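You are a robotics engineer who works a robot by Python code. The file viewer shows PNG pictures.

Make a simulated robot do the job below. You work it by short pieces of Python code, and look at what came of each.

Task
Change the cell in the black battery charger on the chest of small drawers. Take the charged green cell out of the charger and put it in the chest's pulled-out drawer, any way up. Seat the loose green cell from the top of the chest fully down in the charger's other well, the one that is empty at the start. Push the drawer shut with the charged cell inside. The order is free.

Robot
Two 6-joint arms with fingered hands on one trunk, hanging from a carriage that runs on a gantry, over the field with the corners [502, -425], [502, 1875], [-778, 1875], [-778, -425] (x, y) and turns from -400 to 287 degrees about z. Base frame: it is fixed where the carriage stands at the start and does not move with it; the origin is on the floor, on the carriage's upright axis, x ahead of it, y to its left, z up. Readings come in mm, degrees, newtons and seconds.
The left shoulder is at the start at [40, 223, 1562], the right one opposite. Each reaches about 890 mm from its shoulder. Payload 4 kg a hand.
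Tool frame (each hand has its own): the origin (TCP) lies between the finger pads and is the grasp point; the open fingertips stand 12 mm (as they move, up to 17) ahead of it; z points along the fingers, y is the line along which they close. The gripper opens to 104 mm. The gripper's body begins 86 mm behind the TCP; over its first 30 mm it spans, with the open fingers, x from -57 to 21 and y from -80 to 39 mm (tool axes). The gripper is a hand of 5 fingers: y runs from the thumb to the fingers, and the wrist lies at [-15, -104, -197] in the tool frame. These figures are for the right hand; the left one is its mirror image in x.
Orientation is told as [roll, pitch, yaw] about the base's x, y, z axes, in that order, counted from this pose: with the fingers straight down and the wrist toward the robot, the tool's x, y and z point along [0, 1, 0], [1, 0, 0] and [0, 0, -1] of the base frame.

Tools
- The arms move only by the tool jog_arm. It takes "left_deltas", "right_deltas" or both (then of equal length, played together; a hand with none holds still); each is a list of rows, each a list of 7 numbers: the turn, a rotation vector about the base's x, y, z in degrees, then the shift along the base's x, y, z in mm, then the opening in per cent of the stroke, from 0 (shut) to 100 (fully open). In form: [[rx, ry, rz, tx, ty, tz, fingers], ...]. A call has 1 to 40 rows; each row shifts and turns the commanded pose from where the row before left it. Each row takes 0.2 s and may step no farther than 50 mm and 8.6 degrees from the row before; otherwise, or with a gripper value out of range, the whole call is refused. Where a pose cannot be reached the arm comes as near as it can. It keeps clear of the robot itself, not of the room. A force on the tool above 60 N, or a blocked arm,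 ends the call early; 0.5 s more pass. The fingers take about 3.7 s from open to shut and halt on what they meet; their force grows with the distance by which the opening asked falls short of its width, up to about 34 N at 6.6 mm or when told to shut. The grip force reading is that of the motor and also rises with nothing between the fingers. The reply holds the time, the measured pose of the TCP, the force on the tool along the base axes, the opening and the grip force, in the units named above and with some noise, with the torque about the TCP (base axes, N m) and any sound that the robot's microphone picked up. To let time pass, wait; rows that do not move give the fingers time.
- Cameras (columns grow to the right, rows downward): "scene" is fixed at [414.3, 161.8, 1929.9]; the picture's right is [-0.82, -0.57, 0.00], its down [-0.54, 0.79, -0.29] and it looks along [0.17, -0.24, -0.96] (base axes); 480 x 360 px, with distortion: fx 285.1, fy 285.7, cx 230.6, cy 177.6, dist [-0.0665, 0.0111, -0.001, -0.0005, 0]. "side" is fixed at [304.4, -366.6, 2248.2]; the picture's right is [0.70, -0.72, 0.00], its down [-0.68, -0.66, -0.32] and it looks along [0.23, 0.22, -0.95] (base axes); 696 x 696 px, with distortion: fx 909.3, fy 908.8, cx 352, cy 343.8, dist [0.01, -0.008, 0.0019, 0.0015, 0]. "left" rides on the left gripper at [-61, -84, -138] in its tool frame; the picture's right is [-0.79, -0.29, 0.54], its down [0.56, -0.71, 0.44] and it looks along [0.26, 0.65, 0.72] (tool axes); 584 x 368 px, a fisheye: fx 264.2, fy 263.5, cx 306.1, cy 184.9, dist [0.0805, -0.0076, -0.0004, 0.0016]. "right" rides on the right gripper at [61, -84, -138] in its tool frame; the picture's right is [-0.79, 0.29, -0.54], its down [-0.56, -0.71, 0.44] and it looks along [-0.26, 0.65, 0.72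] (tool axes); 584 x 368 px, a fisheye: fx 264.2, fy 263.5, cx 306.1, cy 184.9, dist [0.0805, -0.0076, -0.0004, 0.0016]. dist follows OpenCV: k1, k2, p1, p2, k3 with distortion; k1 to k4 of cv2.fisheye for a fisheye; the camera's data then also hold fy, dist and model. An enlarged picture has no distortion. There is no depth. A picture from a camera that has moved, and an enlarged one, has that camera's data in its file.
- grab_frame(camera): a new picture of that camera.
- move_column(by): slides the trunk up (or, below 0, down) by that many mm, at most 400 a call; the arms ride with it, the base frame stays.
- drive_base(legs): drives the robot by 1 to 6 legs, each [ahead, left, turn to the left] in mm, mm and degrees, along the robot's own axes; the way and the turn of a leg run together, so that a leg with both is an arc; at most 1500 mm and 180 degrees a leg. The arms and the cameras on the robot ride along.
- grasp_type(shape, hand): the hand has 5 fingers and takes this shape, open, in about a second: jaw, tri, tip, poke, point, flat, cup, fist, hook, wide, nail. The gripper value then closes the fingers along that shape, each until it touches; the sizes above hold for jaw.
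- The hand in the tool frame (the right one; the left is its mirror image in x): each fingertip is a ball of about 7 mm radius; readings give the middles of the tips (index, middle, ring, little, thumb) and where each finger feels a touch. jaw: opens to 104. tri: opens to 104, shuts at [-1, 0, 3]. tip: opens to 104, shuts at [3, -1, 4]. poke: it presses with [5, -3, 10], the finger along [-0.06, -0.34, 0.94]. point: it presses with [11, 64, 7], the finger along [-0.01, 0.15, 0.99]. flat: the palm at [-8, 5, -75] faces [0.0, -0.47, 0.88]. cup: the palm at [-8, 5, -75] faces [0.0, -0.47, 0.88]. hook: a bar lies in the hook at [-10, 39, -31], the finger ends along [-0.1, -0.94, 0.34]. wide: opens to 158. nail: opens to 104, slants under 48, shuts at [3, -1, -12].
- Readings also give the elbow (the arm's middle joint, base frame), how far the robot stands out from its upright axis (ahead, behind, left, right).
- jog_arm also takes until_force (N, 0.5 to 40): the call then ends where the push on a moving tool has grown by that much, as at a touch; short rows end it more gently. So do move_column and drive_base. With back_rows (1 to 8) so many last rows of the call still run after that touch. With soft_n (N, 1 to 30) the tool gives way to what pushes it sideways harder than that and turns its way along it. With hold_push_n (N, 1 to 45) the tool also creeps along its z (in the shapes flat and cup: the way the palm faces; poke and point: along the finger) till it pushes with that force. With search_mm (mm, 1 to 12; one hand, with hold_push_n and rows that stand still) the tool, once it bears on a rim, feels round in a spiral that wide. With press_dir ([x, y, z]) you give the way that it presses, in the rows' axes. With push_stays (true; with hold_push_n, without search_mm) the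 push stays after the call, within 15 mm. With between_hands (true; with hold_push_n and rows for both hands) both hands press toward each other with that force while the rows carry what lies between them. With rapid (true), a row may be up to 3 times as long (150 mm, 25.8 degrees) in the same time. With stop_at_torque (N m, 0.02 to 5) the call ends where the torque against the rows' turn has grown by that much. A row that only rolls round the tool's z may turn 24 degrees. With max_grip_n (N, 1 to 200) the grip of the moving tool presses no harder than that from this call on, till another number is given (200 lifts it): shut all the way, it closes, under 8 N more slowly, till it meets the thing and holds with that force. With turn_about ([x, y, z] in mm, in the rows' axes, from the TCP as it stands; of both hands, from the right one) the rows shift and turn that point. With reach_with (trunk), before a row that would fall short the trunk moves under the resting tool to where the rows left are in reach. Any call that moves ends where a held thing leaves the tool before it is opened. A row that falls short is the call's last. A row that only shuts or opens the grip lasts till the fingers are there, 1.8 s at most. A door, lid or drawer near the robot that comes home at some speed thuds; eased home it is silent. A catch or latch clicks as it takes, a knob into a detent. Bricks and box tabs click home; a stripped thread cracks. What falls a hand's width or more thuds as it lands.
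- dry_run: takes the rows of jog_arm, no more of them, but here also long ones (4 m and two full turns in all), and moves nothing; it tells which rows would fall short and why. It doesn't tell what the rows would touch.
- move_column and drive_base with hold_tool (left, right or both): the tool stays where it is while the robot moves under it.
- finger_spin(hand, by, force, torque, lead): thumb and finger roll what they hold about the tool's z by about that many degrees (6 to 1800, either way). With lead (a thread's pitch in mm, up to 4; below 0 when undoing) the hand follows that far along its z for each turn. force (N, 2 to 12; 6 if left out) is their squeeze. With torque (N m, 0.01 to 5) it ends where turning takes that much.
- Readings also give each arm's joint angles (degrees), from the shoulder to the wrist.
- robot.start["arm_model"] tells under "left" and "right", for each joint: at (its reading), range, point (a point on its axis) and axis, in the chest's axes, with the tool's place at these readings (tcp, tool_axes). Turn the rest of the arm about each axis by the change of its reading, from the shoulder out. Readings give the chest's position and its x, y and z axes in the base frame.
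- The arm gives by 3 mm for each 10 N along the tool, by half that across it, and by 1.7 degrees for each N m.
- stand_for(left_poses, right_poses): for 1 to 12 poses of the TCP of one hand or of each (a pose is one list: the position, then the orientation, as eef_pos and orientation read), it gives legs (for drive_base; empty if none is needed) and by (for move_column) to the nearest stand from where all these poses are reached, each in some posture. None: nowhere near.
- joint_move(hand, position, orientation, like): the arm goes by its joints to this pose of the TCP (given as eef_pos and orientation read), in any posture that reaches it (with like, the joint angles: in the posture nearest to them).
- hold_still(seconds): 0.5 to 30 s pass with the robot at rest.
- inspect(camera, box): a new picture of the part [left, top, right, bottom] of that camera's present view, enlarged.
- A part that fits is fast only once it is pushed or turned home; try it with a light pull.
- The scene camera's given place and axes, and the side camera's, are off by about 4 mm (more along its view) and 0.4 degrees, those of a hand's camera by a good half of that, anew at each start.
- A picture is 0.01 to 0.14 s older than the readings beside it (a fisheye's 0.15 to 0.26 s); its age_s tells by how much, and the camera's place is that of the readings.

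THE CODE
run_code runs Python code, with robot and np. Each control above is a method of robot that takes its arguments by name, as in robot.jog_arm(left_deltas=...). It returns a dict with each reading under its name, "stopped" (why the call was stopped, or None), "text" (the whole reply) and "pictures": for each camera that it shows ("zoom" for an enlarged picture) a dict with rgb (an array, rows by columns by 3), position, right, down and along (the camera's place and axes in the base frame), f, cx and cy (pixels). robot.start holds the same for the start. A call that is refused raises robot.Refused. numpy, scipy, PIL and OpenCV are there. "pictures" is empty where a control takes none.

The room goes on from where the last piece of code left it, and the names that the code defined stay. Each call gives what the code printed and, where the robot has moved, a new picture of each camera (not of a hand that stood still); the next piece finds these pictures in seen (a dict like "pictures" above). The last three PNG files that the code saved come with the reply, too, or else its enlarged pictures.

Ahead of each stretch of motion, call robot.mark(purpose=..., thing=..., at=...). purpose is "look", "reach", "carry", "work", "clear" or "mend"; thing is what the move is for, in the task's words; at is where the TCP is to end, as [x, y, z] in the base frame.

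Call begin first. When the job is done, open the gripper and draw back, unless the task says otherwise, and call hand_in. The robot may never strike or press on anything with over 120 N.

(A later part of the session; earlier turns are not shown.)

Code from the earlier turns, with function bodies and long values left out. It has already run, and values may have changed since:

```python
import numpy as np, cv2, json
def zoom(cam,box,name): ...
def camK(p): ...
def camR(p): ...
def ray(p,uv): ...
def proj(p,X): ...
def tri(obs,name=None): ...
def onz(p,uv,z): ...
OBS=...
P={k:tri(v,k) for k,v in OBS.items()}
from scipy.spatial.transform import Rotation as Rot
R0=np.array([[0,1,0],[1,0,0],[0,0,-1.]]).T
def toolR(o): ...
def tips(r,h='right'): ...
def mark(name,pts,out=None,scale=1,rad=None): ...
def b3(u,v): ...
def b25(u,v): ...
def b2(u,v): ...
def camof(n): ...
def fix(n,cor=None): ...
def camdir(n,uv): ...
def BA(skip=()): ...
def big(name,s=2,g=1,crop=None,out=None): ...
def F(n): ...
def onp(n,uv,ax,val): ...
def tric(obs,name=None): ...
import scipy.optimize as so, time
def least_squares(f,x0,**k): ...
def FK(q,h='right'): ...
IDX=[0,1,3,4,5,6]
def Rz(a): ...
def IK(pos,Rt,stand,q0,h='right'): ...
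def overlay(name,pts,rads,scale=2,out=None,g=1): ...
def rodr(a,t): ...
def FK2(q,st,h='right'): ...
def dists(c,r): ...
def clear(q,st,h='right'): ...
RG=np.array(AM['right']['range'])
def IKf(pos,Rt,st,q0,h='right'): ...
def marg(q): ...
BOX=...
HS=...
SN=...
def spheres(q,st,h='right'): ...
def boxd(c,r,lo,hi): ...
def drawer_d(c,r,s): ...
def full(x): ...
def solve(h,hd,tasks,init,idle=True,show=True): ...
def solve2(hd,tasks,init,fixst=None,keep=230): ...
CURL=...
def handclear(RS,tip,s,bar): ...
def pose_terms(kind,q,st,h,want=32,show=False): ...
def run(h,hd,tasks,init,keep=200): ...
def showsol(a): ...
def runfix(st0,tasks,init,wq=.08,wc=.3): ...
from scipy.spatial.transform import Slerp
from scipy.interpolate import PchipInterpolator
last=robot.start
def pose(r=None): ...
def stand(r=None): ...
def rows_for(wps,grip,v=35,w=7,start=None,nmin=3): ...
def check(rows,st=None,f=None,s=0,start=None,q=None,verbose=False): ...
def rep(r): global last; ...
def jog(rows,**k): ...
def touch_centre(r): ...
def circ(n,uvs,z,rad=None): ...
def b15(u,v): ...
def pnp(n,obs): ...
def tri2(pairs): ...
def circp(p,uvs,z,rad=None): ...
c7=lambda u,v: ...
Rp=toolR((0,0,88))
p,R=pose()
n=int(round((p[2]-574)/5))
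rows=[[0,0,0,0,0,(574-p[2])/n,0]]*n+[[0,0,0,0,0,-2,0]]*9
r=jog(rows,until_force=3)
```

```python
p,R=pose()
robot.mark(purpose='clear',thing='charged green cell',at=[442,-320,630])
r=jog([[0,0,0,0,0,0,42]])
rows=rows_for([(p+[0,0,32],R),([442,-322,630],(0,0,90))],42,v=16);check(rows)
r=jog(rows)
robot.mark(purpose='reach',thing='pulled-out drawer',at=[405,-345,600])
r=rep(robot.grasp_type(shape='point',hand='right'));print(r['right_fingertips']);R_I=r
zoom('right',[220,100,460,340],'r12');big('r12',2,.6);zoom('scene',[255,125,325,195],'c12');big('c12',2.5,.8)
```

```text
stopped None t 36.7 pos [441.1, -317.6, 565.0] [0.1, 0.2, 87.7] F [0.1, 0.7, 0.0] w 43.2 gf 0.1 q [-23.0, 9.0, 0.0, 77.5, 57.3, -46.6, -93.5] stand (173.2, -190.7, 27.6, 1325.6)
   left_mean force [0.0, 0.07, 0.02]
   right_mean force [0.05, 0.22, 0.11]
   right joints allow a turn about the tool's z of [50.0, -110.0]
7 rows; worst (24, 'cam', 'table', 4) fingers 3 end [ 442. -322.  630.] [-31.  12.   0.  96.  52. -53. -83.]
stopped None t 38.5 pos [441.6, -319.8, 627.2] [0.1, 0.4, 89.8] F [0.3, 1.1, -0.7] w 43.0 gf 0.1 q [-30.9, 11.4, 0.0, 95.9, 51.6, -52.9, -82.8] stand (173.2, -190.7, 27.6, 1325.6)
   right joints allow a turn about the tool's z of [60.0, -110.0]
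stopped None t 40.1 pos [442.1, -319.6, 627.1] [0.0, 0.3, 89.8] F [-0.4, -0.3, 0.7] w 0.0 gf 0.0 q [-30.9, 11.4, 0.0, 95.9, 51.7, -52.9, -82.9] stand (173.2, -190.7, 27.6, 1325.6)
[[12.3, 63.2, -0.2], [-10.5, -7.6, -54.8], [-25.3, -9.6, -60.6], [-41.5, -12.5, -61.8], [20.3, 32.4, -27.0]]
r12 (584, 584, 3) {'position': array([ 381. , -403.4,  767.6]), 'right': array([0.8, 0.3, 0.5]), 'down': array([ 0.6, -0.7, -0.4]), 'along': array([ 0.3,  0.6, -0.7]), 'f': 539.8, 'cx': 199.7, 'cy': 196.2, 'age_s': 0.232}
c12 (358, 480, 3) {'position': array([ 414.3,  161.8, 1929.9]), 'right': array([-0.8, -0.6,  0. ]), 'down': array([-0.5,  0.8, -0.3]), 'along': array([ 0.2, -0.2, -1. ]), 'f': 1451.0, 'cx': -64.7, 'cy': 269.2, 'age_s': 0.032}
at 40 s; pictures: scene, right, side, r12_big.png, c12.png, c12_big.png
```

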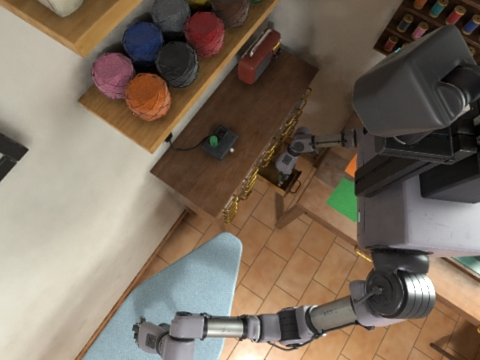

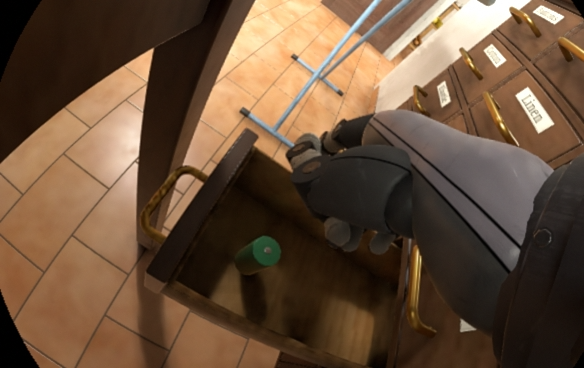

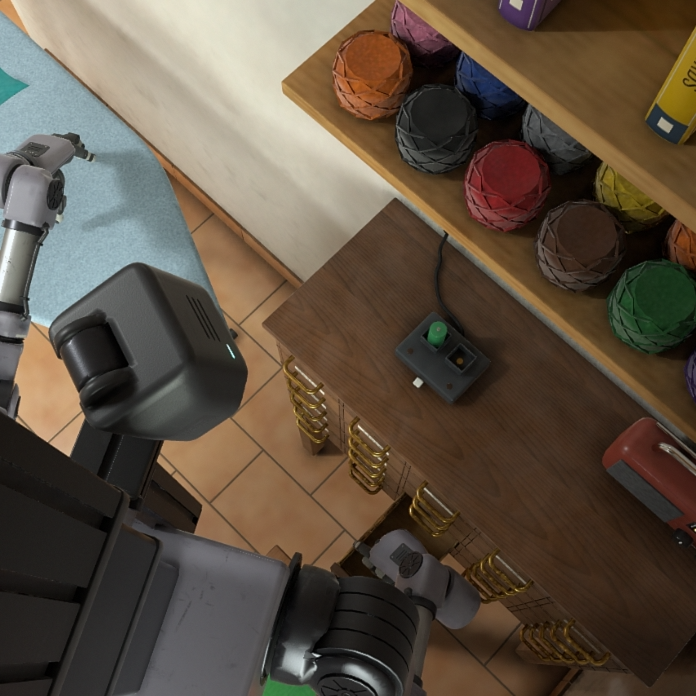

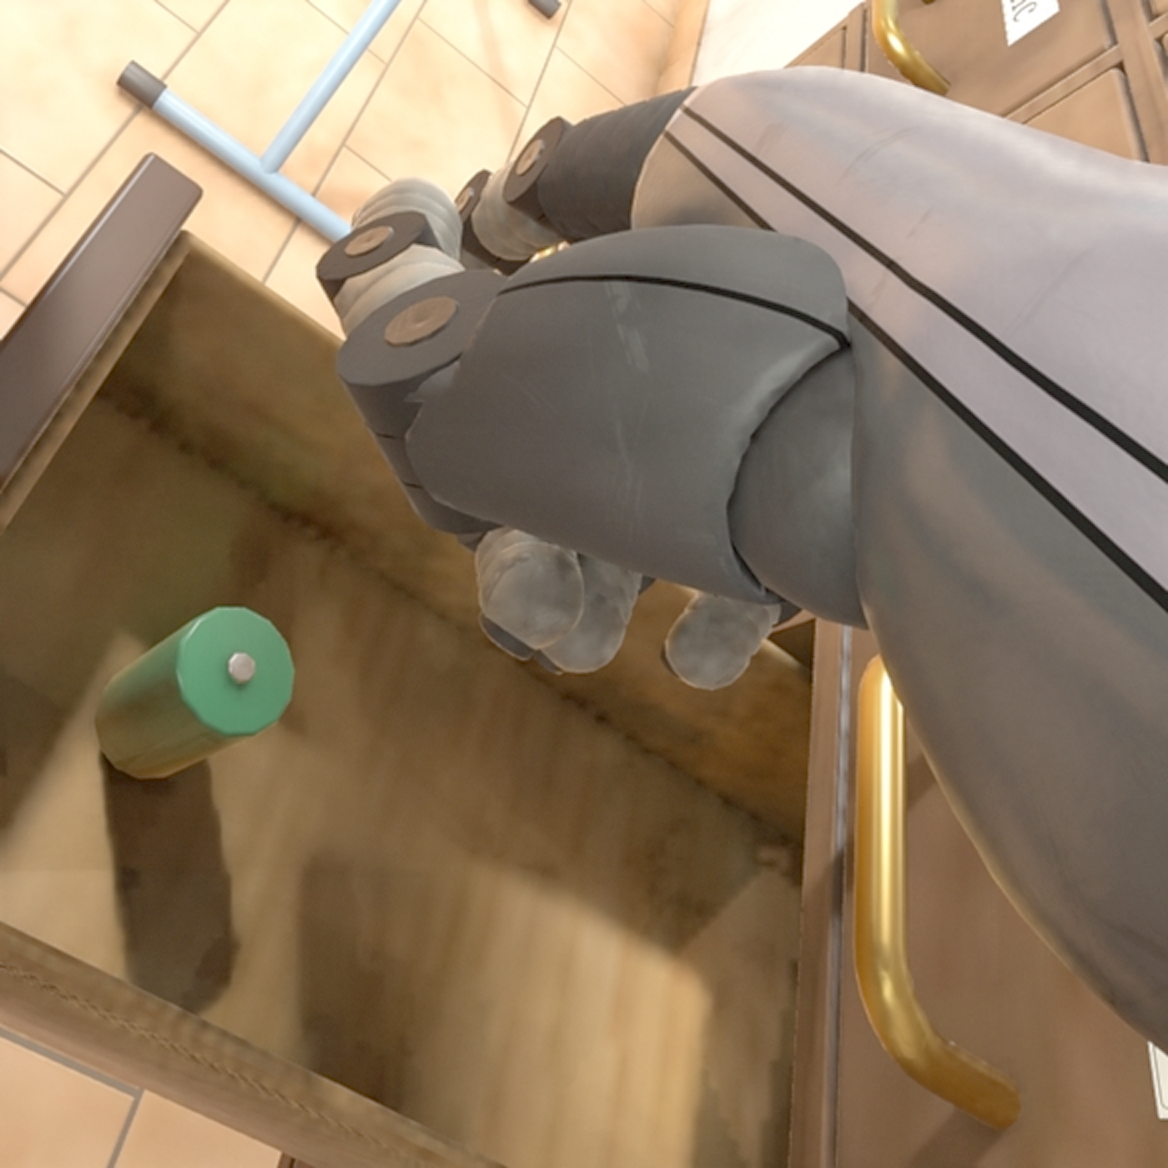

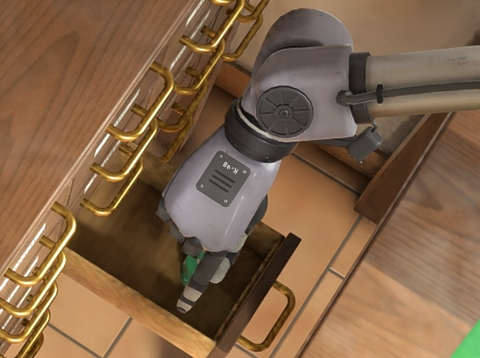

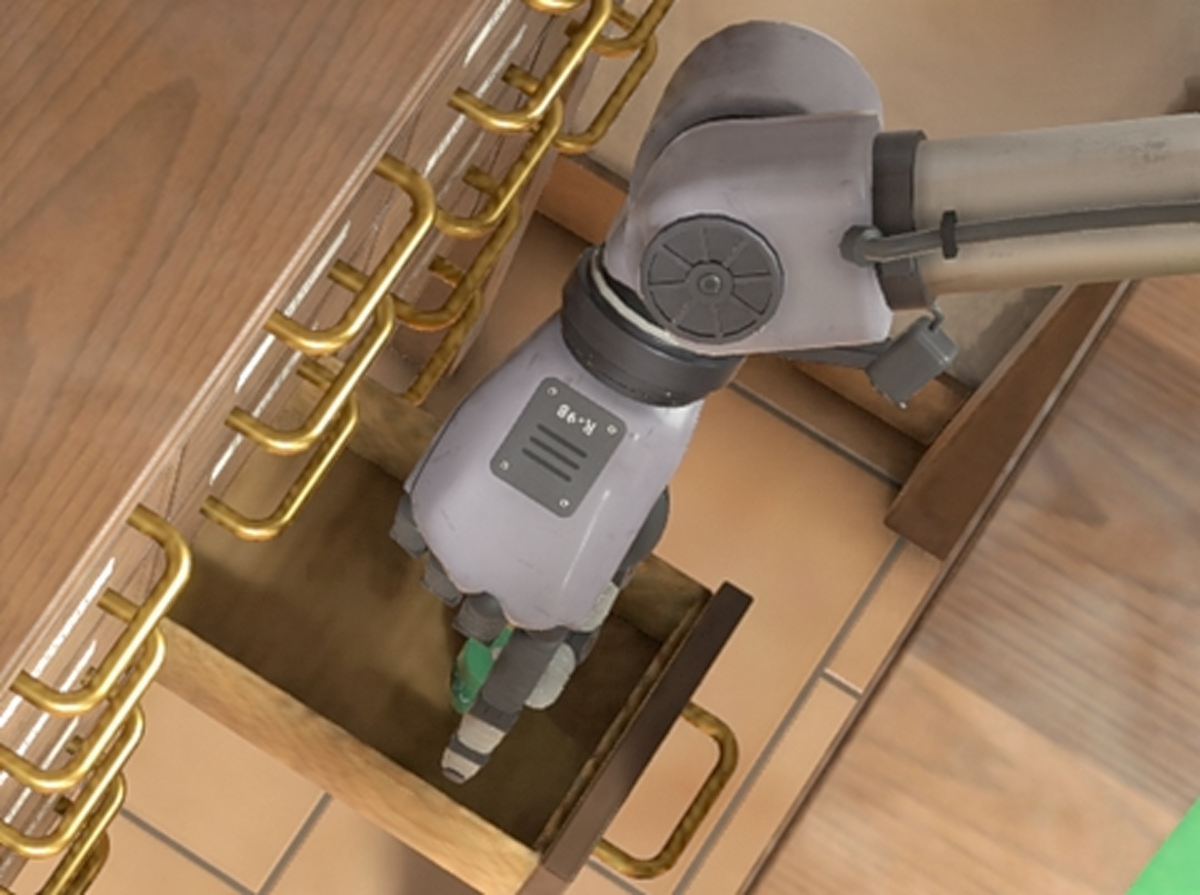

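```python
BOX['table']=([-900,-760,766],[331,-176,798]);BOX['apron']=([-900,-760,694],[321,-185,780]);BOX['top']=([552,-703,882],[860,68,908]);BOX['chest']=([560,-690,415],[860,58,890])
for i,yc in enumerate([-21,-168,-315,-462,-609]):
    for j,zc in enumerate([832,738,644,550]):
        if (i,j)!=(2,3): BOX['h%d%d'%(i,j)]=([526,yc-39,zc-6],[562,yc+39,zc+6])
BN=list(BOX);BL=np.array([BOX[k][0] for k in BN],float);BH=np.array([BOX[k][1] for k in BN],float)
def drawer_d(c,r,s):
    return np.c_[boxd(c,r,[372+s,-383,520],[385+s,-247,600]),boxd(c,r,[385+s,-255,520],[562+s,-249,598]),boxd(c,r,[385+s,-382,520],[562+s,-376,598]),boxd(c,r,[338+s,-353,545],[372+s,-277,555])]
TIPP=np.array([12.3,63.2,-.2])
FP=np.array([[12,60,-16,9.5],[12,55,-28,9],[11,49,-39,10.5],[11,36,-57,12]]+CURL+[[20,32,-27,8.5],[17,9,-28,13],[14,-17,-48,15]],float)
HS[7]=[8,-32,-70,20]
STL=stand()
def terms(q,s,want=30,show=False):
    p,R,c,r=spheres(q,STL);t=p+R@TIPP;fc=FP[:,:3]@R.T+p
    dd=drawer_d(fc,FP[:,3],max(s,0));dd[:4,0]+=[12,11,10,6];dd[13,0]+=6
    d0=dists(fc,FP[:,3]);d0[:4,BN.index('chest')]+=np.array([12,11,10,6])+6;d0[13,BN.index('chest')]+=12
    D=dists(c,r);Df=np.c_[d0-6,dd];Dd=drawer_d(c,r,max(s,0))
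    if show:
        o=np.argsort(D.min(1))[:2];a,b=np.unravel_index(Df.argmin(),Df.shape)
        print(s,t.round(),Rot.from_matrix(R@R0.T).as_euler('xyz',degrees=True).round(),q[IDX].round(),[(round(D[i].min()),SN[i],BN[D[i].argmin()]) for i in o],'fing',round(Df.min()),a,(BN+['df','dl','dr','dh'])[b],'w',c[10].round())
    jm=np.minimum(q-RG[:,0],RG[:,1]-q)[IDX]
    return np.r_[(t[0]-365-s)*3,max(0,abs(t[2]-579)-9)*3,max(0,abs(t[1]+315)-55)*3,np.maximum(0,want-D.min(1))*.5,np.maximum(0,12-Df.min(1)),np.maximum(0,20-Dd.min(1))*.5,np.maximum(0,10-jm),max(0,q[5]+22),max(0,-q[1])],t
def plan(SS,Q0,wq=.12,wc=.5):
    qn=np.array(last['right_joint angles'])
    def f(x):
        Q=[full(v) for v in x.reshape(-1,6)];o=[terms(q,s) for q,s in zip(Q,SS)]
        return np.concatenate([a for a,_ in o]+[(o[i+1][1]-o[i][1])[1:]*wc for i in range(len(SS)-1)]+[(Q[i+1]-Q[i])*wq for i in range(len(SS)-1)]+[(Q[0]-qn)*.05])
    s=so.least_squares(f,np.array(Q0)[:,IDX].ravel(),max_nfev=30);Q=[full(v) for v in s.x.reshape(-1,6)];print('cost',round(s.cost))
    for q,a in zip(Q,SS): terms(q,a,show=True)
    return Q
SS=[-10,40,90,140,188]
qa,qb,qc=np.array([[-29,6,0,92,30,-70,-106],[-32,14,0,90,41,-47,-40],[-27,16,0,73,102,-19,10.]])
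t=time.time()
QA=plan(SS,[qa,(qa+qb)/2,qb,(qb+qc)/2,qc])
qb2,qc2=np.array([[-30,8,0,95,20,-47,-130],[-27,10,0,80,40,-20,-160.]])
QB=plan(SS,[qa,(qa+qb2)/2,qb2,(qb2+qc2)/2,qc2])
print(time.time()-t)
```

```text
cost 104
-10 [ 355. -335.  588.] [  3.  10. 120.] [ -29.   10.   89.   40.  -67. -104.] [(29, 'cam', 'table'), (30, 'w1', 'h30')] fing 12 14 df w [ 455. -430.  809.]
40 [ 405. -335.  588.] [ -4.  12. 106.] [-31.  13.  91.  42. -55. -96.] [(29, 'cam', 'table'), (29, 'w1', 'h30')] fing 11 0 df w [ 453. -449.  817.]
90 [ 455. -335.  588.] [ 5.  9. 73.] [-31.  16.  88.  50. -44. -65.] [(26, 'cam', 'table'), (28, 'k3', 'h22')] fing 10 0 df w [ 455. -477.  806.]
140 [ 504. -332.  581.] [38. 11. 13.] [-30.  18.  75.  91. -26. -34.] [(27, 'k2', 'h32'), (28, 'k3', 'h32')] fing 9 0 df w [ 401. -500.  751.]
188 [ 553. -330.  573.] [ 55.  26. -15.] [-25.  17.  66. 115. -22. -21.] [(19, 'h2', 'h32'), (22, 'k1', 'h22')] fing 11 14 h22 w [ 399. -474.  726.]
cost 555
-10 [ 355. -370.  588.] [ -2.  15. 130.] [ -33.   10.   93.   34.  -65. -113.] [(30, 'cam', 'table'), (37, 'k1', 'apron')] fing 20 4 dr w [ 440. -441.  823.]
40 [ 405. -370.  588.] [-14.  24. 135.] [ -34.   10.   96.   30.  -56. -123.] [(36, 'rim', 'h30'), (40, 'w1', 'h30')] fing 15 0 df w [ 442. -438.  836.]
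90 [ 455. -370.  588.] [-28.  35. 141.] [ -35.   10.   96.   28.  -44. -140.] [(42, 'rim', 'h30'), (44, 'h0', 'h31')] fing 18 0 df w [ 436. -441.  838.]
140 [ 505. -370.  588.] [-46.  52. 140.] [ -36.    9.   92.   31.  -23. -163.] [(26, 'fa4', 'table'), (32, 'w2', 'table')] fing 9 5 h22 w [ 408. -449.  817.]
188 [ 549. -371.  591.] [-60.  60. 126.] [ -34.    8.   87.   32.  -10. -168.] [(15, 'fa4', 'table'), (22, 'thumb', 'h31')] fing -1 5 h22 w [ 410. -448.  797.]
5.266916513442993
at 40 s; pictures: none, as the robot has not moved
```

```python
from scipy.spatial.transform import RotationSpline
KT=[];KR=[]
for q in QA:
    p,R,_,_=FK2(q,STL);KT.append(p+R@TIPP);KR.append(R)
KT=np.array(KT);KT[:,0]=365+np.array(SS);KT[:,1]=[-333,-333,-333,-332,-330];KT[:,2]=[586,586,586,581,575]
spl=RotationSpline(SS,Rot.from_matrix(np.array(KR)));tp=PchipInterpolator(SS,KT)
def pushpose(s):
    R=spl(min(s,188)).as_matrix();t=tp(min(s,188))+[max(0,s-188),0,0];return t-R@TIPP,R
def torows(poses,start,g=100):
    out=[];p,R=start
    for a,B in poses:
        out.append([*map(float,np.degrees(Rot.from_matrix(B@R.T).as_rotvec())),*map(float,a-p),g]);p,R=a,B
    return out
p,R=pose();t0=p+R@TIPP;print(t0)
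sl=Slerp([0,1],Rot.from_matrix(np.array([R,KR[0]])))
ap=PchipInterpolator([0,.55,.8,1],[t0,[374,-312,620],[354,-331,613],KT[0]])
U=np.r_[.04,.12,.22,.33,.44,.55,.66,.76,.85,.92,.97,1]
APP=[(ap(u)-sl(min(1,u/.8)).as_matrix()@TIPP,sl(min(1,u/.8)).as_matrix()) for u in U]
q=np.array(last['right_joint angles'])
for a,B in APP:
    q,e=IKf(a,B,STL,q);fc=np.r_[FP[:,:3],[TIPP]]@B.T+a
    print((a+B@TIPP).round(),round(e),clear(q,STL),round(dists(fc,np.r_[FP[:,3],7]).min()),'drawer',round(drawer_d(fc,np.r_[FP[:,3],7],0).min()))
SP=np.r_[np.arange(-4.5,180,5.5),181,185,188,190,192]
for s in SP:
    a,B=pushpose(s);q,e=IKf(a,B,STL,q);terms(q,s,show=True)
rowsA=torows(APP,(p,R));rowsP=torows([pushpose(s) for s in SP],APP[-1]);print(len(rowsP),max(np.linalg.norm(r[:3]) for r in rowsP+rowsA))
print(robot.dry_run(right_deltas=torows(APP[1::2]+[pushpose(s) for s in SP[::2]]+[pushpose(194)],(p,R)))['text'])
```

```text
[ 430.  -256.4  627. ]
[ 425. -261.  627.] 0 (25, 'cam', 'table') 34 drawer 22
[ 416. -270.  626.] 0 (25, 'cam', 'table') 40 drawer 25
[ 406. -281.  625.] 0 (24, 'cam', 'table') 47 drawer 26
[ 395. -292.  624.] 0 (24, 'cam', 'table') 54 drawer 19
[ 384. -302.  622.] 0 (24, 'cam', 'table') 60 drawer 15
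[ 374. -312.  620.] 0 (25, 'cam', 'table') 52 drawer 13
[ 363. -322.  618.] 0 (24, 'cam', 'table') 43 drawer 13
[ 355. -330.  615.] 0 (25, 'cam', 'table') 38 drawer 16
[ 354. -332.  609.] 0 (27, 'rim', 'h30') 40 drawer 13
[ 354. -333.  600.] 0 (28, 'cam', 'table') 45 drawer 11
[ 355. -333.  591.] 0 (28, 'cam', 'table') 51 drawer 8
[ 355. -333.  586.] 0 (29, 'cam', 'table') 55 drawer 6
-4.5 [ 361. -333.  586.] [  3.  10. 118.] [ -29.   10.   89.   40.  -66. -104.] [(29, 'cam', 'table'), (30, 'w1', 'h30')] fing 10 14 df w [ 455. -431.  808.]
1.0 [ 366. -333.  586.] [  2.  10. 117.] [ -29.   10.   90.   40.  -65. -103.] [(29, 'w1', 'h30'), (29, 'cam', 'table')] fing 9 0 df w [ 455. -433.  809.]
6.5 [ 372. -333.  586.] [  1.  11. 116.] [ -30.   11.   90.   41.  -63. -102.] [(29, 'w1', 'h30'), (29, 'cam', 'table')] fing 9 0 df w [ 454. -436.  810.]
12.0 [ 377. -333.  586.] [ -0.  11. 114.] [ -30.   11.   90.   41.  -62. -102.] [(29, 'w1', 'h30'), (29, 'cam', 'table')] fing 10 0 df w [ 454. -438.  811.]
17.5 [ 383. -333.  586.] [ -1.  11. 113.] [ -30.   11.   90.   41.  -61. -101.] [(29, 'w1', 'h30'), (29, 'cam', 'table')] fing 10 0 df w [ 454. -440.  812.]
23.0 [ 388. -333.  586.] [ -2.  11. 112.] [ -31.   12.   91.   41.  -59. -100.] [(29, 'w1', 'h30'), (29, 'cam', 'table')] fing 10 0 df w [ 454. -442.  813.]
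28.5 [ 394. -333.  586.] [ -3.  12. 110.] [-31.  12.  91.  42. -58. -99.] [(29, 'w1', 'h30'), (29, 'cam', 'table')] fing 10 0 df w [ 454. -443.  814.]
34.0 [ 399. -333.  586.] [ -3.  12. 108.] [-31.  12.  91.  42. -57. -98.] [(29, 'cam', 'table'), (29, 'w1', 'h30')] fing 10 0 df w [ 454. -445.  814.]
39.5 [ 405. -333.  586.] [ -4.  12. 106.] [-31.  12.  91.  42. -55. -96.] [(29, 'cam', 'table'), (29, 'w1', 'h30')] fing 10 0 df w [ 454. -447.  815.]
45.0 [ 410. -333.  586.] [ -4.  12. 104.] [-31.  13.  91.  42. -54. -94.] [(29, 'cam', 'table'), (29, 'w1', 'h30')] fing 11 0 df w [ 454. -448.  815.]
50.5 [ 416. -333.  586.] [ -4.  12. 102.] [-31.  13.  91.  42. -53. -92.] [(29, 'cam', 'table'), (29, 'w1', 'h30')] fing 11 0 df w [ 454. -449.  816.]
56.0 [ 421. -333.  586.] [-4. 12. 99.] [-31.  13.  91.  42. -52. -89.] [(28, 'w1', 'h30'), (28, 'cam', 'table')] fing 11 0 df w [ 455. -451.  816.]
61.5 [ 427. -333.  586.] [-3. 12. 96.] [-31.  13.  91.  42. -51. -86.] [(28, 'w1', 'h30'), (28, 'cam', 'table')] fing 10 0 df w [ 455. -453.  815.]
67.0 [ 432. -333.  586.] [-2. 12. 92.] [-31.  14.  90.  42. -50. -83.] [(27, 'w1', 'h30'), (28, 'cam', 'table')] fing 10 0 df w [ 456. -455.  814.]
72.5 [ 438. -333.  586.] [-1. 11. 88.] [-31.  14.  90.  43. -49. -79.] [(27, 'w1', 'h30'), (28, 'cam', 'table')] fing 10 0 df w [ 457. -459.  813.]
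78.0 [ 443. -333.  586.] [-0. 11. 84.] [-31.  15.  89.  45. -47. -75.] [(26, 'k3', 'h22'), (26, 'w1', 'h30')] fing 9 0 df w [ 457. -463.  811.]
83.5 [ 448. -333.  586.] [ 2. 10. 79.] [-31.  15.  89.  47. -46. -71.] [(24, 'k3', 'h22'), (27, 'cam', 'table')] fing 9 0 df w [ 457. -468.  808.]
89.0 [ 454. -333.  586.] [ 4.  9. 74.] [-31.  16.  88.  49. -44. -67.] [(25, 'k3', 'h22'), (27, 'cam', 'table')] fing 8 4 df w [ 456. -474.  805.]
94.5 [ 459. -333.  586.] [ 7.  8. 68.] [-31.  17.  87.  53. -42. -62.] [(25, 'k3', 'h32'), (27, 'cam', 'table')] fing 6 4 df w [ 453. -480.  800.]
100.0 [ 465. -333.  586.] [10.  7. 61.] [-31.  17.  85.  57. -40. -58.] [(16, 'k3', 'h32'), (23, 'h3', 'h32')] fing 5 4 df w [ 450. -487.  795.]
105.5 [ 471. -333.  585.] [14.  7. 54.] [-31.  18.  84.  61. -38. -54.] [(10, 'k3', 'h32'), (20, 'h3', 'h32')] fing 7 4 df w [ 445. -494.  788.]
111.0 [ 476. -333.  585.] [18.  6. 47.] [-31.  18.  82.  66. -36. -50.] [(7, 'k3', 'h32'), (19, 'h3', 'h32')] fing 7 0 df w [ 438. -499.  781.]
116.5 [ 482. -333.  584.] [22.  6. 40.] [-31.  19.  81.  71. -34. -46.] [(8, 'k3', 'h32'), (20, 'h3', 'h32')] fing 7 0 df w [ 431. -502.  774.]
122.0 [ 487. -332.  583.] [26.  7. 33.] [-31.  19.  79.  76. -32. -43.] [(12, 'k3', 'h32'), (23, 'h3', 'h32')] fing 7 0 df w [ 423. -504.  768.]
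127.5 [ 493. -332.  583.] [30.  8. 26.] [-31.  18.  78.  81. -30. -40.] [(16, 'k3', 'h32'), (27, 'h3', 'h32')] fing 7 0 df w [ 415. -505.  762.]
133.0 [ 498. -332.  582.] [33.  9. 20.] [-30.  18.  77.  86. -28. -37.] [(22, 'k3', 'h32'), (28, 'k2', 'h32')] fing 8 0 df w [ 409. -503.  756.]
138.5 [ 504. -332.  581.] [37. 11. 14.] [-30.  18.  75.  90. -26. -35.] [(26, 'k3', 'h32'), (27, 'k2', 'h32')] fing 8 0 df w [ 403. -501.  751.]
144.0 [ 509. -332.  581.] [40. 12.  9.] [-30.  18.  74.  94. -25. -32.] [(27, 'k2', 'h32'), (27, 'w1', 'table')] fing 8 0 df w [ 399. -498.  747.]
149.5 [ 515. -332.  580.] [42. 14.  5.] [-29.  18.  73.  97. -25. -30.] [(24, 'rim', 'apron'), (25, 'w1', 'table')] fing 9 0 df w [ 397. -496.  744.]
155.0 [ 520. -332.  579.] [45. 16.  2.] [-29.  18.  72. 100. -24. -29.] [(23, 'rim', 'apron'), (25, 'k2', 'h32')] fing 9 0 df w [ 396. -493.  741.]
160.5 [ 526. -331.  579.] [47. 17. -1.] [-28.  17.  72. 103. -23. -27.] [(22, 'rim', 'apron'), (24, 'k2', 'h32')] fing 10 0 df w [ 396. -490.  739.]
166.0 [ 531. -331.  578.] [49. 19. -4.] [-28.  17.  71. 105. -23. -26.] [(23, 'rim', 'apron'), (23, 'k2', 'h32')] fing 10 0 df w [ 396. -488.  736.]
171.5 [ 537. -331.  577.] [50. 20. -7.] [-27.  17.  70. 108. -23. -25.] [(23, 'k2', 'h32'), (24, 'rim', 'apron')] fing 10 3 h22 w [ 397. -485.  734.]
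177.0 [ 542. -331.  577.] [52. 22. -9.] [-26.  17.  69. 110. -23. -23.] [(22, 'k1', 'h32'), (23, 'k2', 'h32')] fing 10 3 h22 w [ 398. -482.  732.]
181.0 [ 546. -330.  576.] [ 53.  23. -11.] [-26.  17.  68. 112. -22. -22.] [(21, 'h2', 'h32'), (22, 'k1', 'h32')] fing 11 3 h22 w [ 399. -479.  730.]
185.0 [ 550. -330.  575.] [ 55.  25. -13.] [-26.  17.  68. 113. -22. -21.] [(20, 'h2', 'h32'), (21, 'k1', 'h32')] fing 11 14 h22 w [ 399. -476.  729.]
188.0 [ 553. -330.  575.] [ 55.  26. -15.] [-25.  17.  67. 114. -21. -20.] [(19, 'h2', 'h32'), (21, 'k1', 'h32')] fing 9 14 h22 w [ 400. -474.  728.]
190.0 [ 555. -330.  575.] [ 55.  26. -15.] [-25.  17.  67. 114. -21. -19.] [(17, 'h2', 'h32'), (21, 'k1', 'h32')] fing 8 14 h22 w [ 402. -474.  728.]
192.0 [ 557. -330.  575.] [ 55.  26. -15.] [-25.  17.  67. 113. -21. -19.] [(16, 'h2', 'h32'), (20, 'k1', 'h32')] fing 6 14 h22 w [ 404. -474.  728.]
39 8.684807807997158
every row is in reach
right fingertips at the last pose, as now bent (base frame): [[559.0, -332.0, 576.0], [489.0, -373.0, 618.0], [478.0, -385.0, 610.0], [469.0, -393.0, 600.0], [536.0, -344.0, 609.0]]
at 40 s; pictures: scene, side
```

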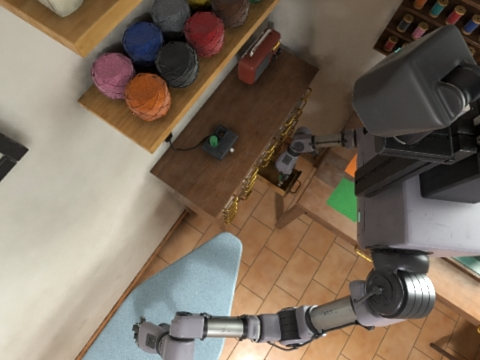

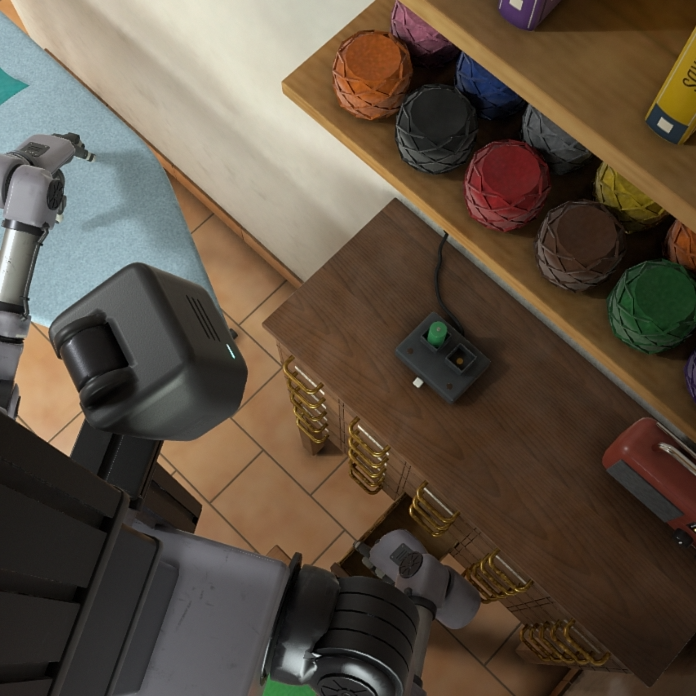

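```python
SS2=list(np.linspace(-10,188,12))
def plan2(SS,Q0,wq=.12,wc=.9,w2=.35):
    qn=np.array(last['right_joint angles']);n=len(SS);cache={}
    def T(v,s):
        k=(v.tobytes(),s)
        if k not in cache: cache[k]=terms(full(v),s)
        return cache[k]
    def f(x):
        V=x.reshape(-1,6);o=[T(v.copy(),s) for v,s in zip(V,SS)];t=np.array([b for _,b in o])
        return np.concatenate([a for a,_ in o]+[np.diff(t[:,1:],axis=0).ravel()*wc,np.maximum(0,t[:,2]-586)*3,np.diff(V,axis=0).ravel()*wq,np.diff(V,2,axis=0).ravel()*w2,(V[0]-qn[IDX])*.05])
    s=so.least_squares(f,np.array(Q0)[:,IDX].ravel(),max_nfev=40);Q=[full(v) for v in s.x.reshape(-1,6)];print('cost',round(s.cost))
    for q,a in zip(Q,SS): terms(q,round(a),show=True)
    return Q
t=time.time()
Q1=plan2(SS2,PchipInterpolator(SS,np.array(QA))(SS2))
Q2=plan2(SS2,PchipInterpolator([-10,90,188],np.array([qa,[-32,10,0,92,30,-48,-15],[-27,14,0,73,90,-20,10]]))(SS2))
print(time.time()-t)
```

```text
cost 173
-10 [ 355. -329.  586.] [ -3.  18. 134.] [ -31.    2.   94.   22.  -67. -116.] [(30, 'cam', 'table'), (35, 'k1', 'apron')] fing 16 14 df w [ 433. -387.  827.]
8 [ 373. -328.  586.] [ -5.  20. 129.] [ -31.    3.   94.   22.  -64. -112.] [(32, 'cam', 'table'), (43, 'rim', 'h30')] fing 12 0 df w [ 437. -390.  830.]
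26 [ 391. -328.  586.] [ -6.  22. 123.] [ -31.    4.   94.   22.  -61. -107.] [(33, 'cam', 'table'), (38, 'rim', 'h30')] fing 12 0 df w [ 441. -395.  833.]
44 [ 409. -328.  586.] [ -7.  22. 114.] [-31.   5.  94.  23. -57. -99.] [(32, 'cam', 'table'), (33, 'rim', 'h30')] fing 12 0 df w [ 445. -403.  833.]
62 [ 427. -328.  586.] [ -7.  20. 102.] [-31.   7.  93.  26. -54. -88.] [(29, 'cam', 'table'), (29, 'rim', 'h30')] fing 12 0 df w [ 450. -416.  830.]
80 [ 445. -328.  586.] [-3. 16. 85.] [-31.  11.  92.  33. -49. -71.] [(25, 'cam', 'table'), (27, 'k3', 'h22')] fing 10 0 df w [ 453. -438.  822.]
98 [ 463. -328.  586.] [ 8. 11. 60.] [-32.  14.  89.  44. -42. -49.] [(24, 'cam', 'table'), (27, 'k3', 'h32')] fing 8 0 df w [ 448. -466.  806.]
116 [ 480. -328.  584.] [24. 10. 29.] [-33.  15.  84.  61. -31. -28.] [(21, 'k3', 'h32'), (27, 'cam', 'table')] fing 7 0 df w [ 415. -486.  780.]
134 [ 498. -328.  582.] [37. 16. 11.] [-32.  16.  80.  75. -27. -17.] [(29, 'w1', 'table'), (29, 'fa4', 'table')] fing 8 0 df w [ 404. -489.  762.]
152 [ 517. -328.  578.] [47. 22. -1.] [-29.  16.  75.  89. -25. -12.] [(29, 'w1', 'table'), (29, 'rim', 'apron')] fing 9 0 df w [ 401. -488.  747.]
170 [ 535. -328.  574.] [ 53.  27. -10.] [-27.  17.  71. 102. -24. -11.] [(26, 'k1', 'h22'), (26, 'h2', 'h32')] fing 11 0 df w [ 400. -481.  735.]
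188 [ 553. -328.  571.] [ 57.  29. -17.] [-25.  16.  67. 113. -22. -14.] [(20, 'h2', 'h32'), (21, 'k1', 'h22')] fing 10 14 h22 w [ 400. -471.  726.]
cost 175
-10 [ 355. -329.  586.] [  0.  21. 134.] [ -30.   -0.   93.   17.  -69. -113.] [(30, 'cam', 'table'), (35, 'k1', 'apron')] fing 18 14 df w [ 435. -372.  830.]
8 [ 373. -328.  586.] [ -1.  24. 129.] [ -30.   -0.   94.   14.  -66. -108.] [(32, 'cam', 'table'), (45, 'w1', 'h20')] fing 12 0 df w [ 439. -371.  834.]
26 [ 391. -328.  586.] [ -3.  26. 124.] [ -30.    0.   94.   13.  -64. -103.] [(33, 'cam', 'table'), (42, 'w1', 'h20')] fing 12 0 df w [ 442. -373.  837.]
44 [ 409. -328.  586.] [ -5.  26. 115.] [-30.   2.  94.  14. -60. -95.] [(31, 'cam', 'table'), (38, 'rim', 'h30')] fing 12 0 df w [ 446. -380.  838.]
62 [ 427. -328.  586.] [ -6.  24. 102.] [-30.   4.  94.  18. -56. -84.] [(28, 'cam', 'table'), (29, 'rim', 'h30')] fing 12 0 df w [ 449. -397.  836.]
80 [ 445. -328.  586.] [-3. 18. 84.] [-31.   9.  92.  27. -50. -67.] [(24, 'cam', 'table'), (26, 'rim', 'h30')] fing 10 0 df w [ 452. -427.  827.]
98 [ 463. -328.  586.] [ 9. 12. 58.] [-32.  14.  89.  42. -43. -46.] [(24, 'cam', 'table'), (27, 'k3', 'h32')] fing 8 0 df w [ 447. -463.  808.]
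116 [ 480. -327.  584.] [25. 11. 28.] [-33.  15.  84.  60. -31. -26.] [(22, 'k3', 'h32'), (28, 'cam', 'table')] fing 7 0 df w [ 414. -485.  780.]
134 [ 498. -328.  582.] [37. 16. 11.] [-32.  16.  80.  75. -27. -17.] [(29, 'fa4', 'table'), (29, 'w1', 'table')] fing 8 0 df w [ 404. -489.  762.]
152 [ 517. -328.  578.] [46. 22. -1.] [-29.  16.  75.  89. -25. -12.] [(29, 'w1', 'table'), (29, 'k2', 'h32')] fing 9 0 df w [ 401. -488.  748.]
170 [ 535. -328.  574.] [ 53.  27. -10.] [-27.  17.  71. 102. -24. -11.] [(26, 'k1', 'h22'), (26, 'rim', 'apron')] fing 11 0 df w [ 400. -481.  735.]
188 [ 553. -329.  571.] [ 57.  29. -17.] [-25.  16.  67. 113. -22. -14.] [(20, 'h2', 'h32'), (21, 'k1', 'h22')] fing 10 14 h22 w [ 400. -471.  726.]
3.4990243911743164
at 40 s; pictures: none, as the robot has not moved
```

```python
KT=[];KR=[]
for q in Q1:
    p,R,_,_=FK2(q,STL);KT.append(p+R@TIPP);KR.append(R)
KT=np.array(KT);KT[:,0]=365+np.array(SS2);KT[:,1]=-327;KT[:,2]=np.clip(KT[:,2],573,586)
spl=RotationSpline(SS2,Rot.from_matrix(np.array(KR)));tp=PchipInterpolator(SS2,KT)
p,R=pose();t0=p+R@TIPP
sl=Slerp([0,1],Rot.from_matrix(np.array([R,KR[0]])))
ap=PchipInterpolator([0,.55,.8,1],[t0,[374,-308,621],[354,-325,613],KT[0]])
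U=np.r_[.04,.12,.22,.33,.44,.55,.66,.76,.85,.92,.97,1]
APP=[(ap(u)-sl(min(1,u/.8)).as_matrix()@TIPP,sl(min(1,u/.8)).as_matrix()) for u in U]
q=np.array(last['right_joint angles'])
for a,B in APP:
    q,e=IKf(a,B,STL,q);fc=np.r_[FP[:,:3],[TIPP]]@B.T+a
    print((a+B@TIPP).round(),round(e),clear(q,STL),round(dists(fc,np.r_[FP[:,3],7]).min()),'drawer',round(drawer_d(fc,np.r_[FP[:,3],7],0).min()))
sf=np.linspace(-10,180,381);PF=[pushpose(s) for s in sf]
cost=np.r_[0,np.cumsum([max(np.degrees(Rot.from_matrix(PF[i+1][1]@PF[i][1].T).magnitude())/7.5,.5/8) for i in range(380)])]
n=int(np.ceil(cost[-1]));SP=np.r_[np.interp(np.linspace(0,cost[-1],n+1)[1:],cost,sf),183,185.5,187.5,189,190.5,192]
for s in SP:
    a,B=pushpose(s);q,e=IKf(a,B,STL,q);print(round(s),clear(q,STL),end='; ')
rowsA=torows(APP,(p,R));rowsP=torows([pushpose(s) for s in SP],APP[-1]);print(len(rowsP),max(np.linalg.norm(r[:3]) for r in rowsP+rowsA))
print(robot.dry_run(right_deltas=torows(APP+[pushpose(s) for s in SP[::2]]+[pushpose(194)],(p,R)))['text'])
```

```text
[ 425. -261.  627.] 0 (25, 'w1', 'h30') 34 drawer 22
[ 416. -269.  627.] 0 (26, 'w1', 'h30') 40 drawer 25
[ 406. -279.  626.] 0 (26, 'rim', 'h30') 48 drawer 26
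[ 395. -290.  624.] 0 (27, 'rim', 'h30') 56 drawer 19
[ 384. -299.  623.] 0 (28, 'cam', 'table') 57 drawer 16
[ 374. -308.  621.] 0 (28, 'cam', 'table') 47 drawer 14
[ 363. -317.  619.] 0 (27, 'cam', 'table') 36 drawer 14
[ 355. -324.  615.] 0 (27, 'cam', 'table') 30 drawer 16
[ 354. -326.  609.] 0 (29, 'cam', 'table') 31 drawer 13
[ 354. -327.  600.] 0 (29, 'cam', 'table') 37 drawer 11
[ 355. -327.  591.] 0 (29, 'cam', 'table') 43 drawer 10
[ 355. -327.  586.] 0 (30, 'cam', 'table') 47 drawer 9
-2 (31, 'cam', 'table'); 6 (32, 'cam', 'table'); 14 (32, 'cam', 'table'); 22 (32, 'cam', 'table'); 30 (33, 'cam', 'table'); 38 (32, 'cam', 'table'); 46 (32, 'cam', 'table'); 54 (30, 'cam', 'table'); 62 (29, 'cam', 'table'); 70 (27, 'cam', 'table'); 76 (25, 'cam', 'table'); 82 (24, 'k3', 'h22'); 87 (21, 'k3', 'h22'); 91 (21, 'k3', 'h22'); 96 (23, 'k3', 'h22'); 99 (24, 'cam', 'table'); 103 (19, 'k3', 'h32'); 106 (16, 'k3', 'h32'); 110 (16, 'k3', 'h32'); 114 (19, 'k3', 'h32'); 118 (22, 'k3', 'h32'); 122 (25, 'k3', 'h32'); 128 (28, 'fa4', 'table'); 134 (29, 'fa4', 'table'); 141 (29, 'w1', 'table'); 148 (29, 'w1', 'table'); 156 (29, 'rim', 'apron'); 164 (27, 'k1', 'h22'); 172 (24, 'k1', 'h22'); 180 (22, 'k1', 'h22'); 183 (21, 'k1', 'h22'); 186 (20, 'k1', 'h22'); 188 (20, 'k1', 'h22'); 189 (19, 'k1', 'h22'); 190 (19, 'k1', 'h22'); 192 (17, 'h2', 'h32'); 36 7.484127626806192
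every row is in reach
right fingertips at the last pose, as now bent (base frame): [[559.0, -329.0, 574.0], [489.0, -369.0, 618.0], [478.0, -380.0, 610.0], [467.0, -386.0, 600.0], [538.0, -341.0, 608.0]]
at 40 s; pictures: scene, side
```

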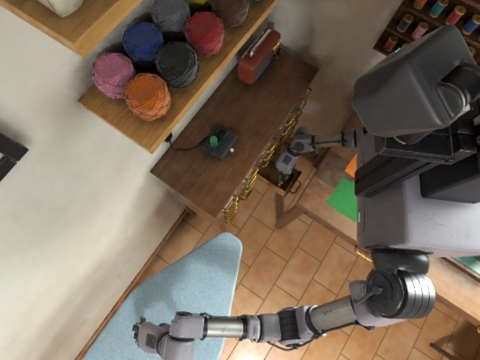

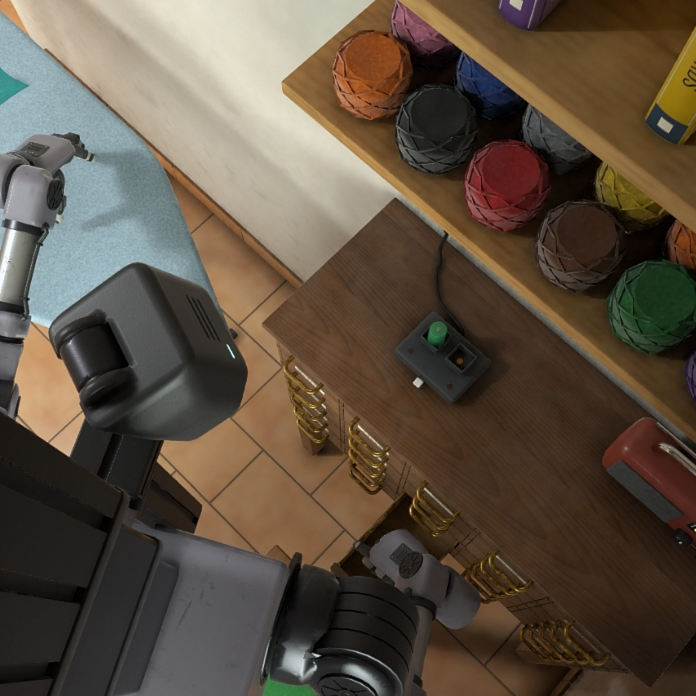

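```python
robot.mark(purpose='reach',thing='pulled-out drawer',at=APP[-1][0].tolist())
r=jog(rowsA);print(r['right_fingertips'],tips(r)[0],'aim',APP[-1][0],KT[0])
zoom('scene',[255,125,325,195],'c13');big('c13',2.5,.8);zoom('right',[200,100,400,300],'r13');big('r13',1.5,.6)
```

```text
stopped None t 43.0 pos [405.8, -361.8, 606.9] [-3.0, 18.3, 134.4] F [0.0, 0.7, -0.5] w 96.2 gf 0.1 q [-30.6, 2.2, 0.0, 93.5, 22.4, -67.4, -116.7] stand (173.3, -190.6, 27.6, 1325.6)
   right joints allow a turn about the tool's z of [80.0, -60.0]
[[11.2, 63.2, 0.5], [-10.3, -7.7, -56.2], [-26.1, -10.1, -62.5], [-41.3, -10.7, -66.8], [18.6, 30.5, -27.0]] [ 356.1 -327.   586. ] aim [ 405.3 -361.7  606.4] [ 355. -327.  586.]
c13 (358, 480, 3) {'position': array([ 414.3,  161.8, 1929.9]), 'right': array([-0.8, -0.6,  0. ]), 'down': array([-0.5,  0.8, -0.3]), 'along': array([ 0.2, -0.2, -1. ]), 'f': 1451.0, 'cx': -64.7, 'cy': 269.2, 'age_s': 0.045}
r13 (584, 584, 3) {'position': array([ 382.2, -436.9,  761.3]), 'right': array([0.2, 0.9, 0.5]), 'down': array([ 1. , -0.2, -0.2]), 'along': array([-0.1,  0.5, -0.9]), 'f': 704.5, 'cx': 311.0, 'cy': 244.3, 'age_s': 0.245}
at 43 s; pictures: scene, right, side, c13_big.png, r13.png, r13_big.png
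```

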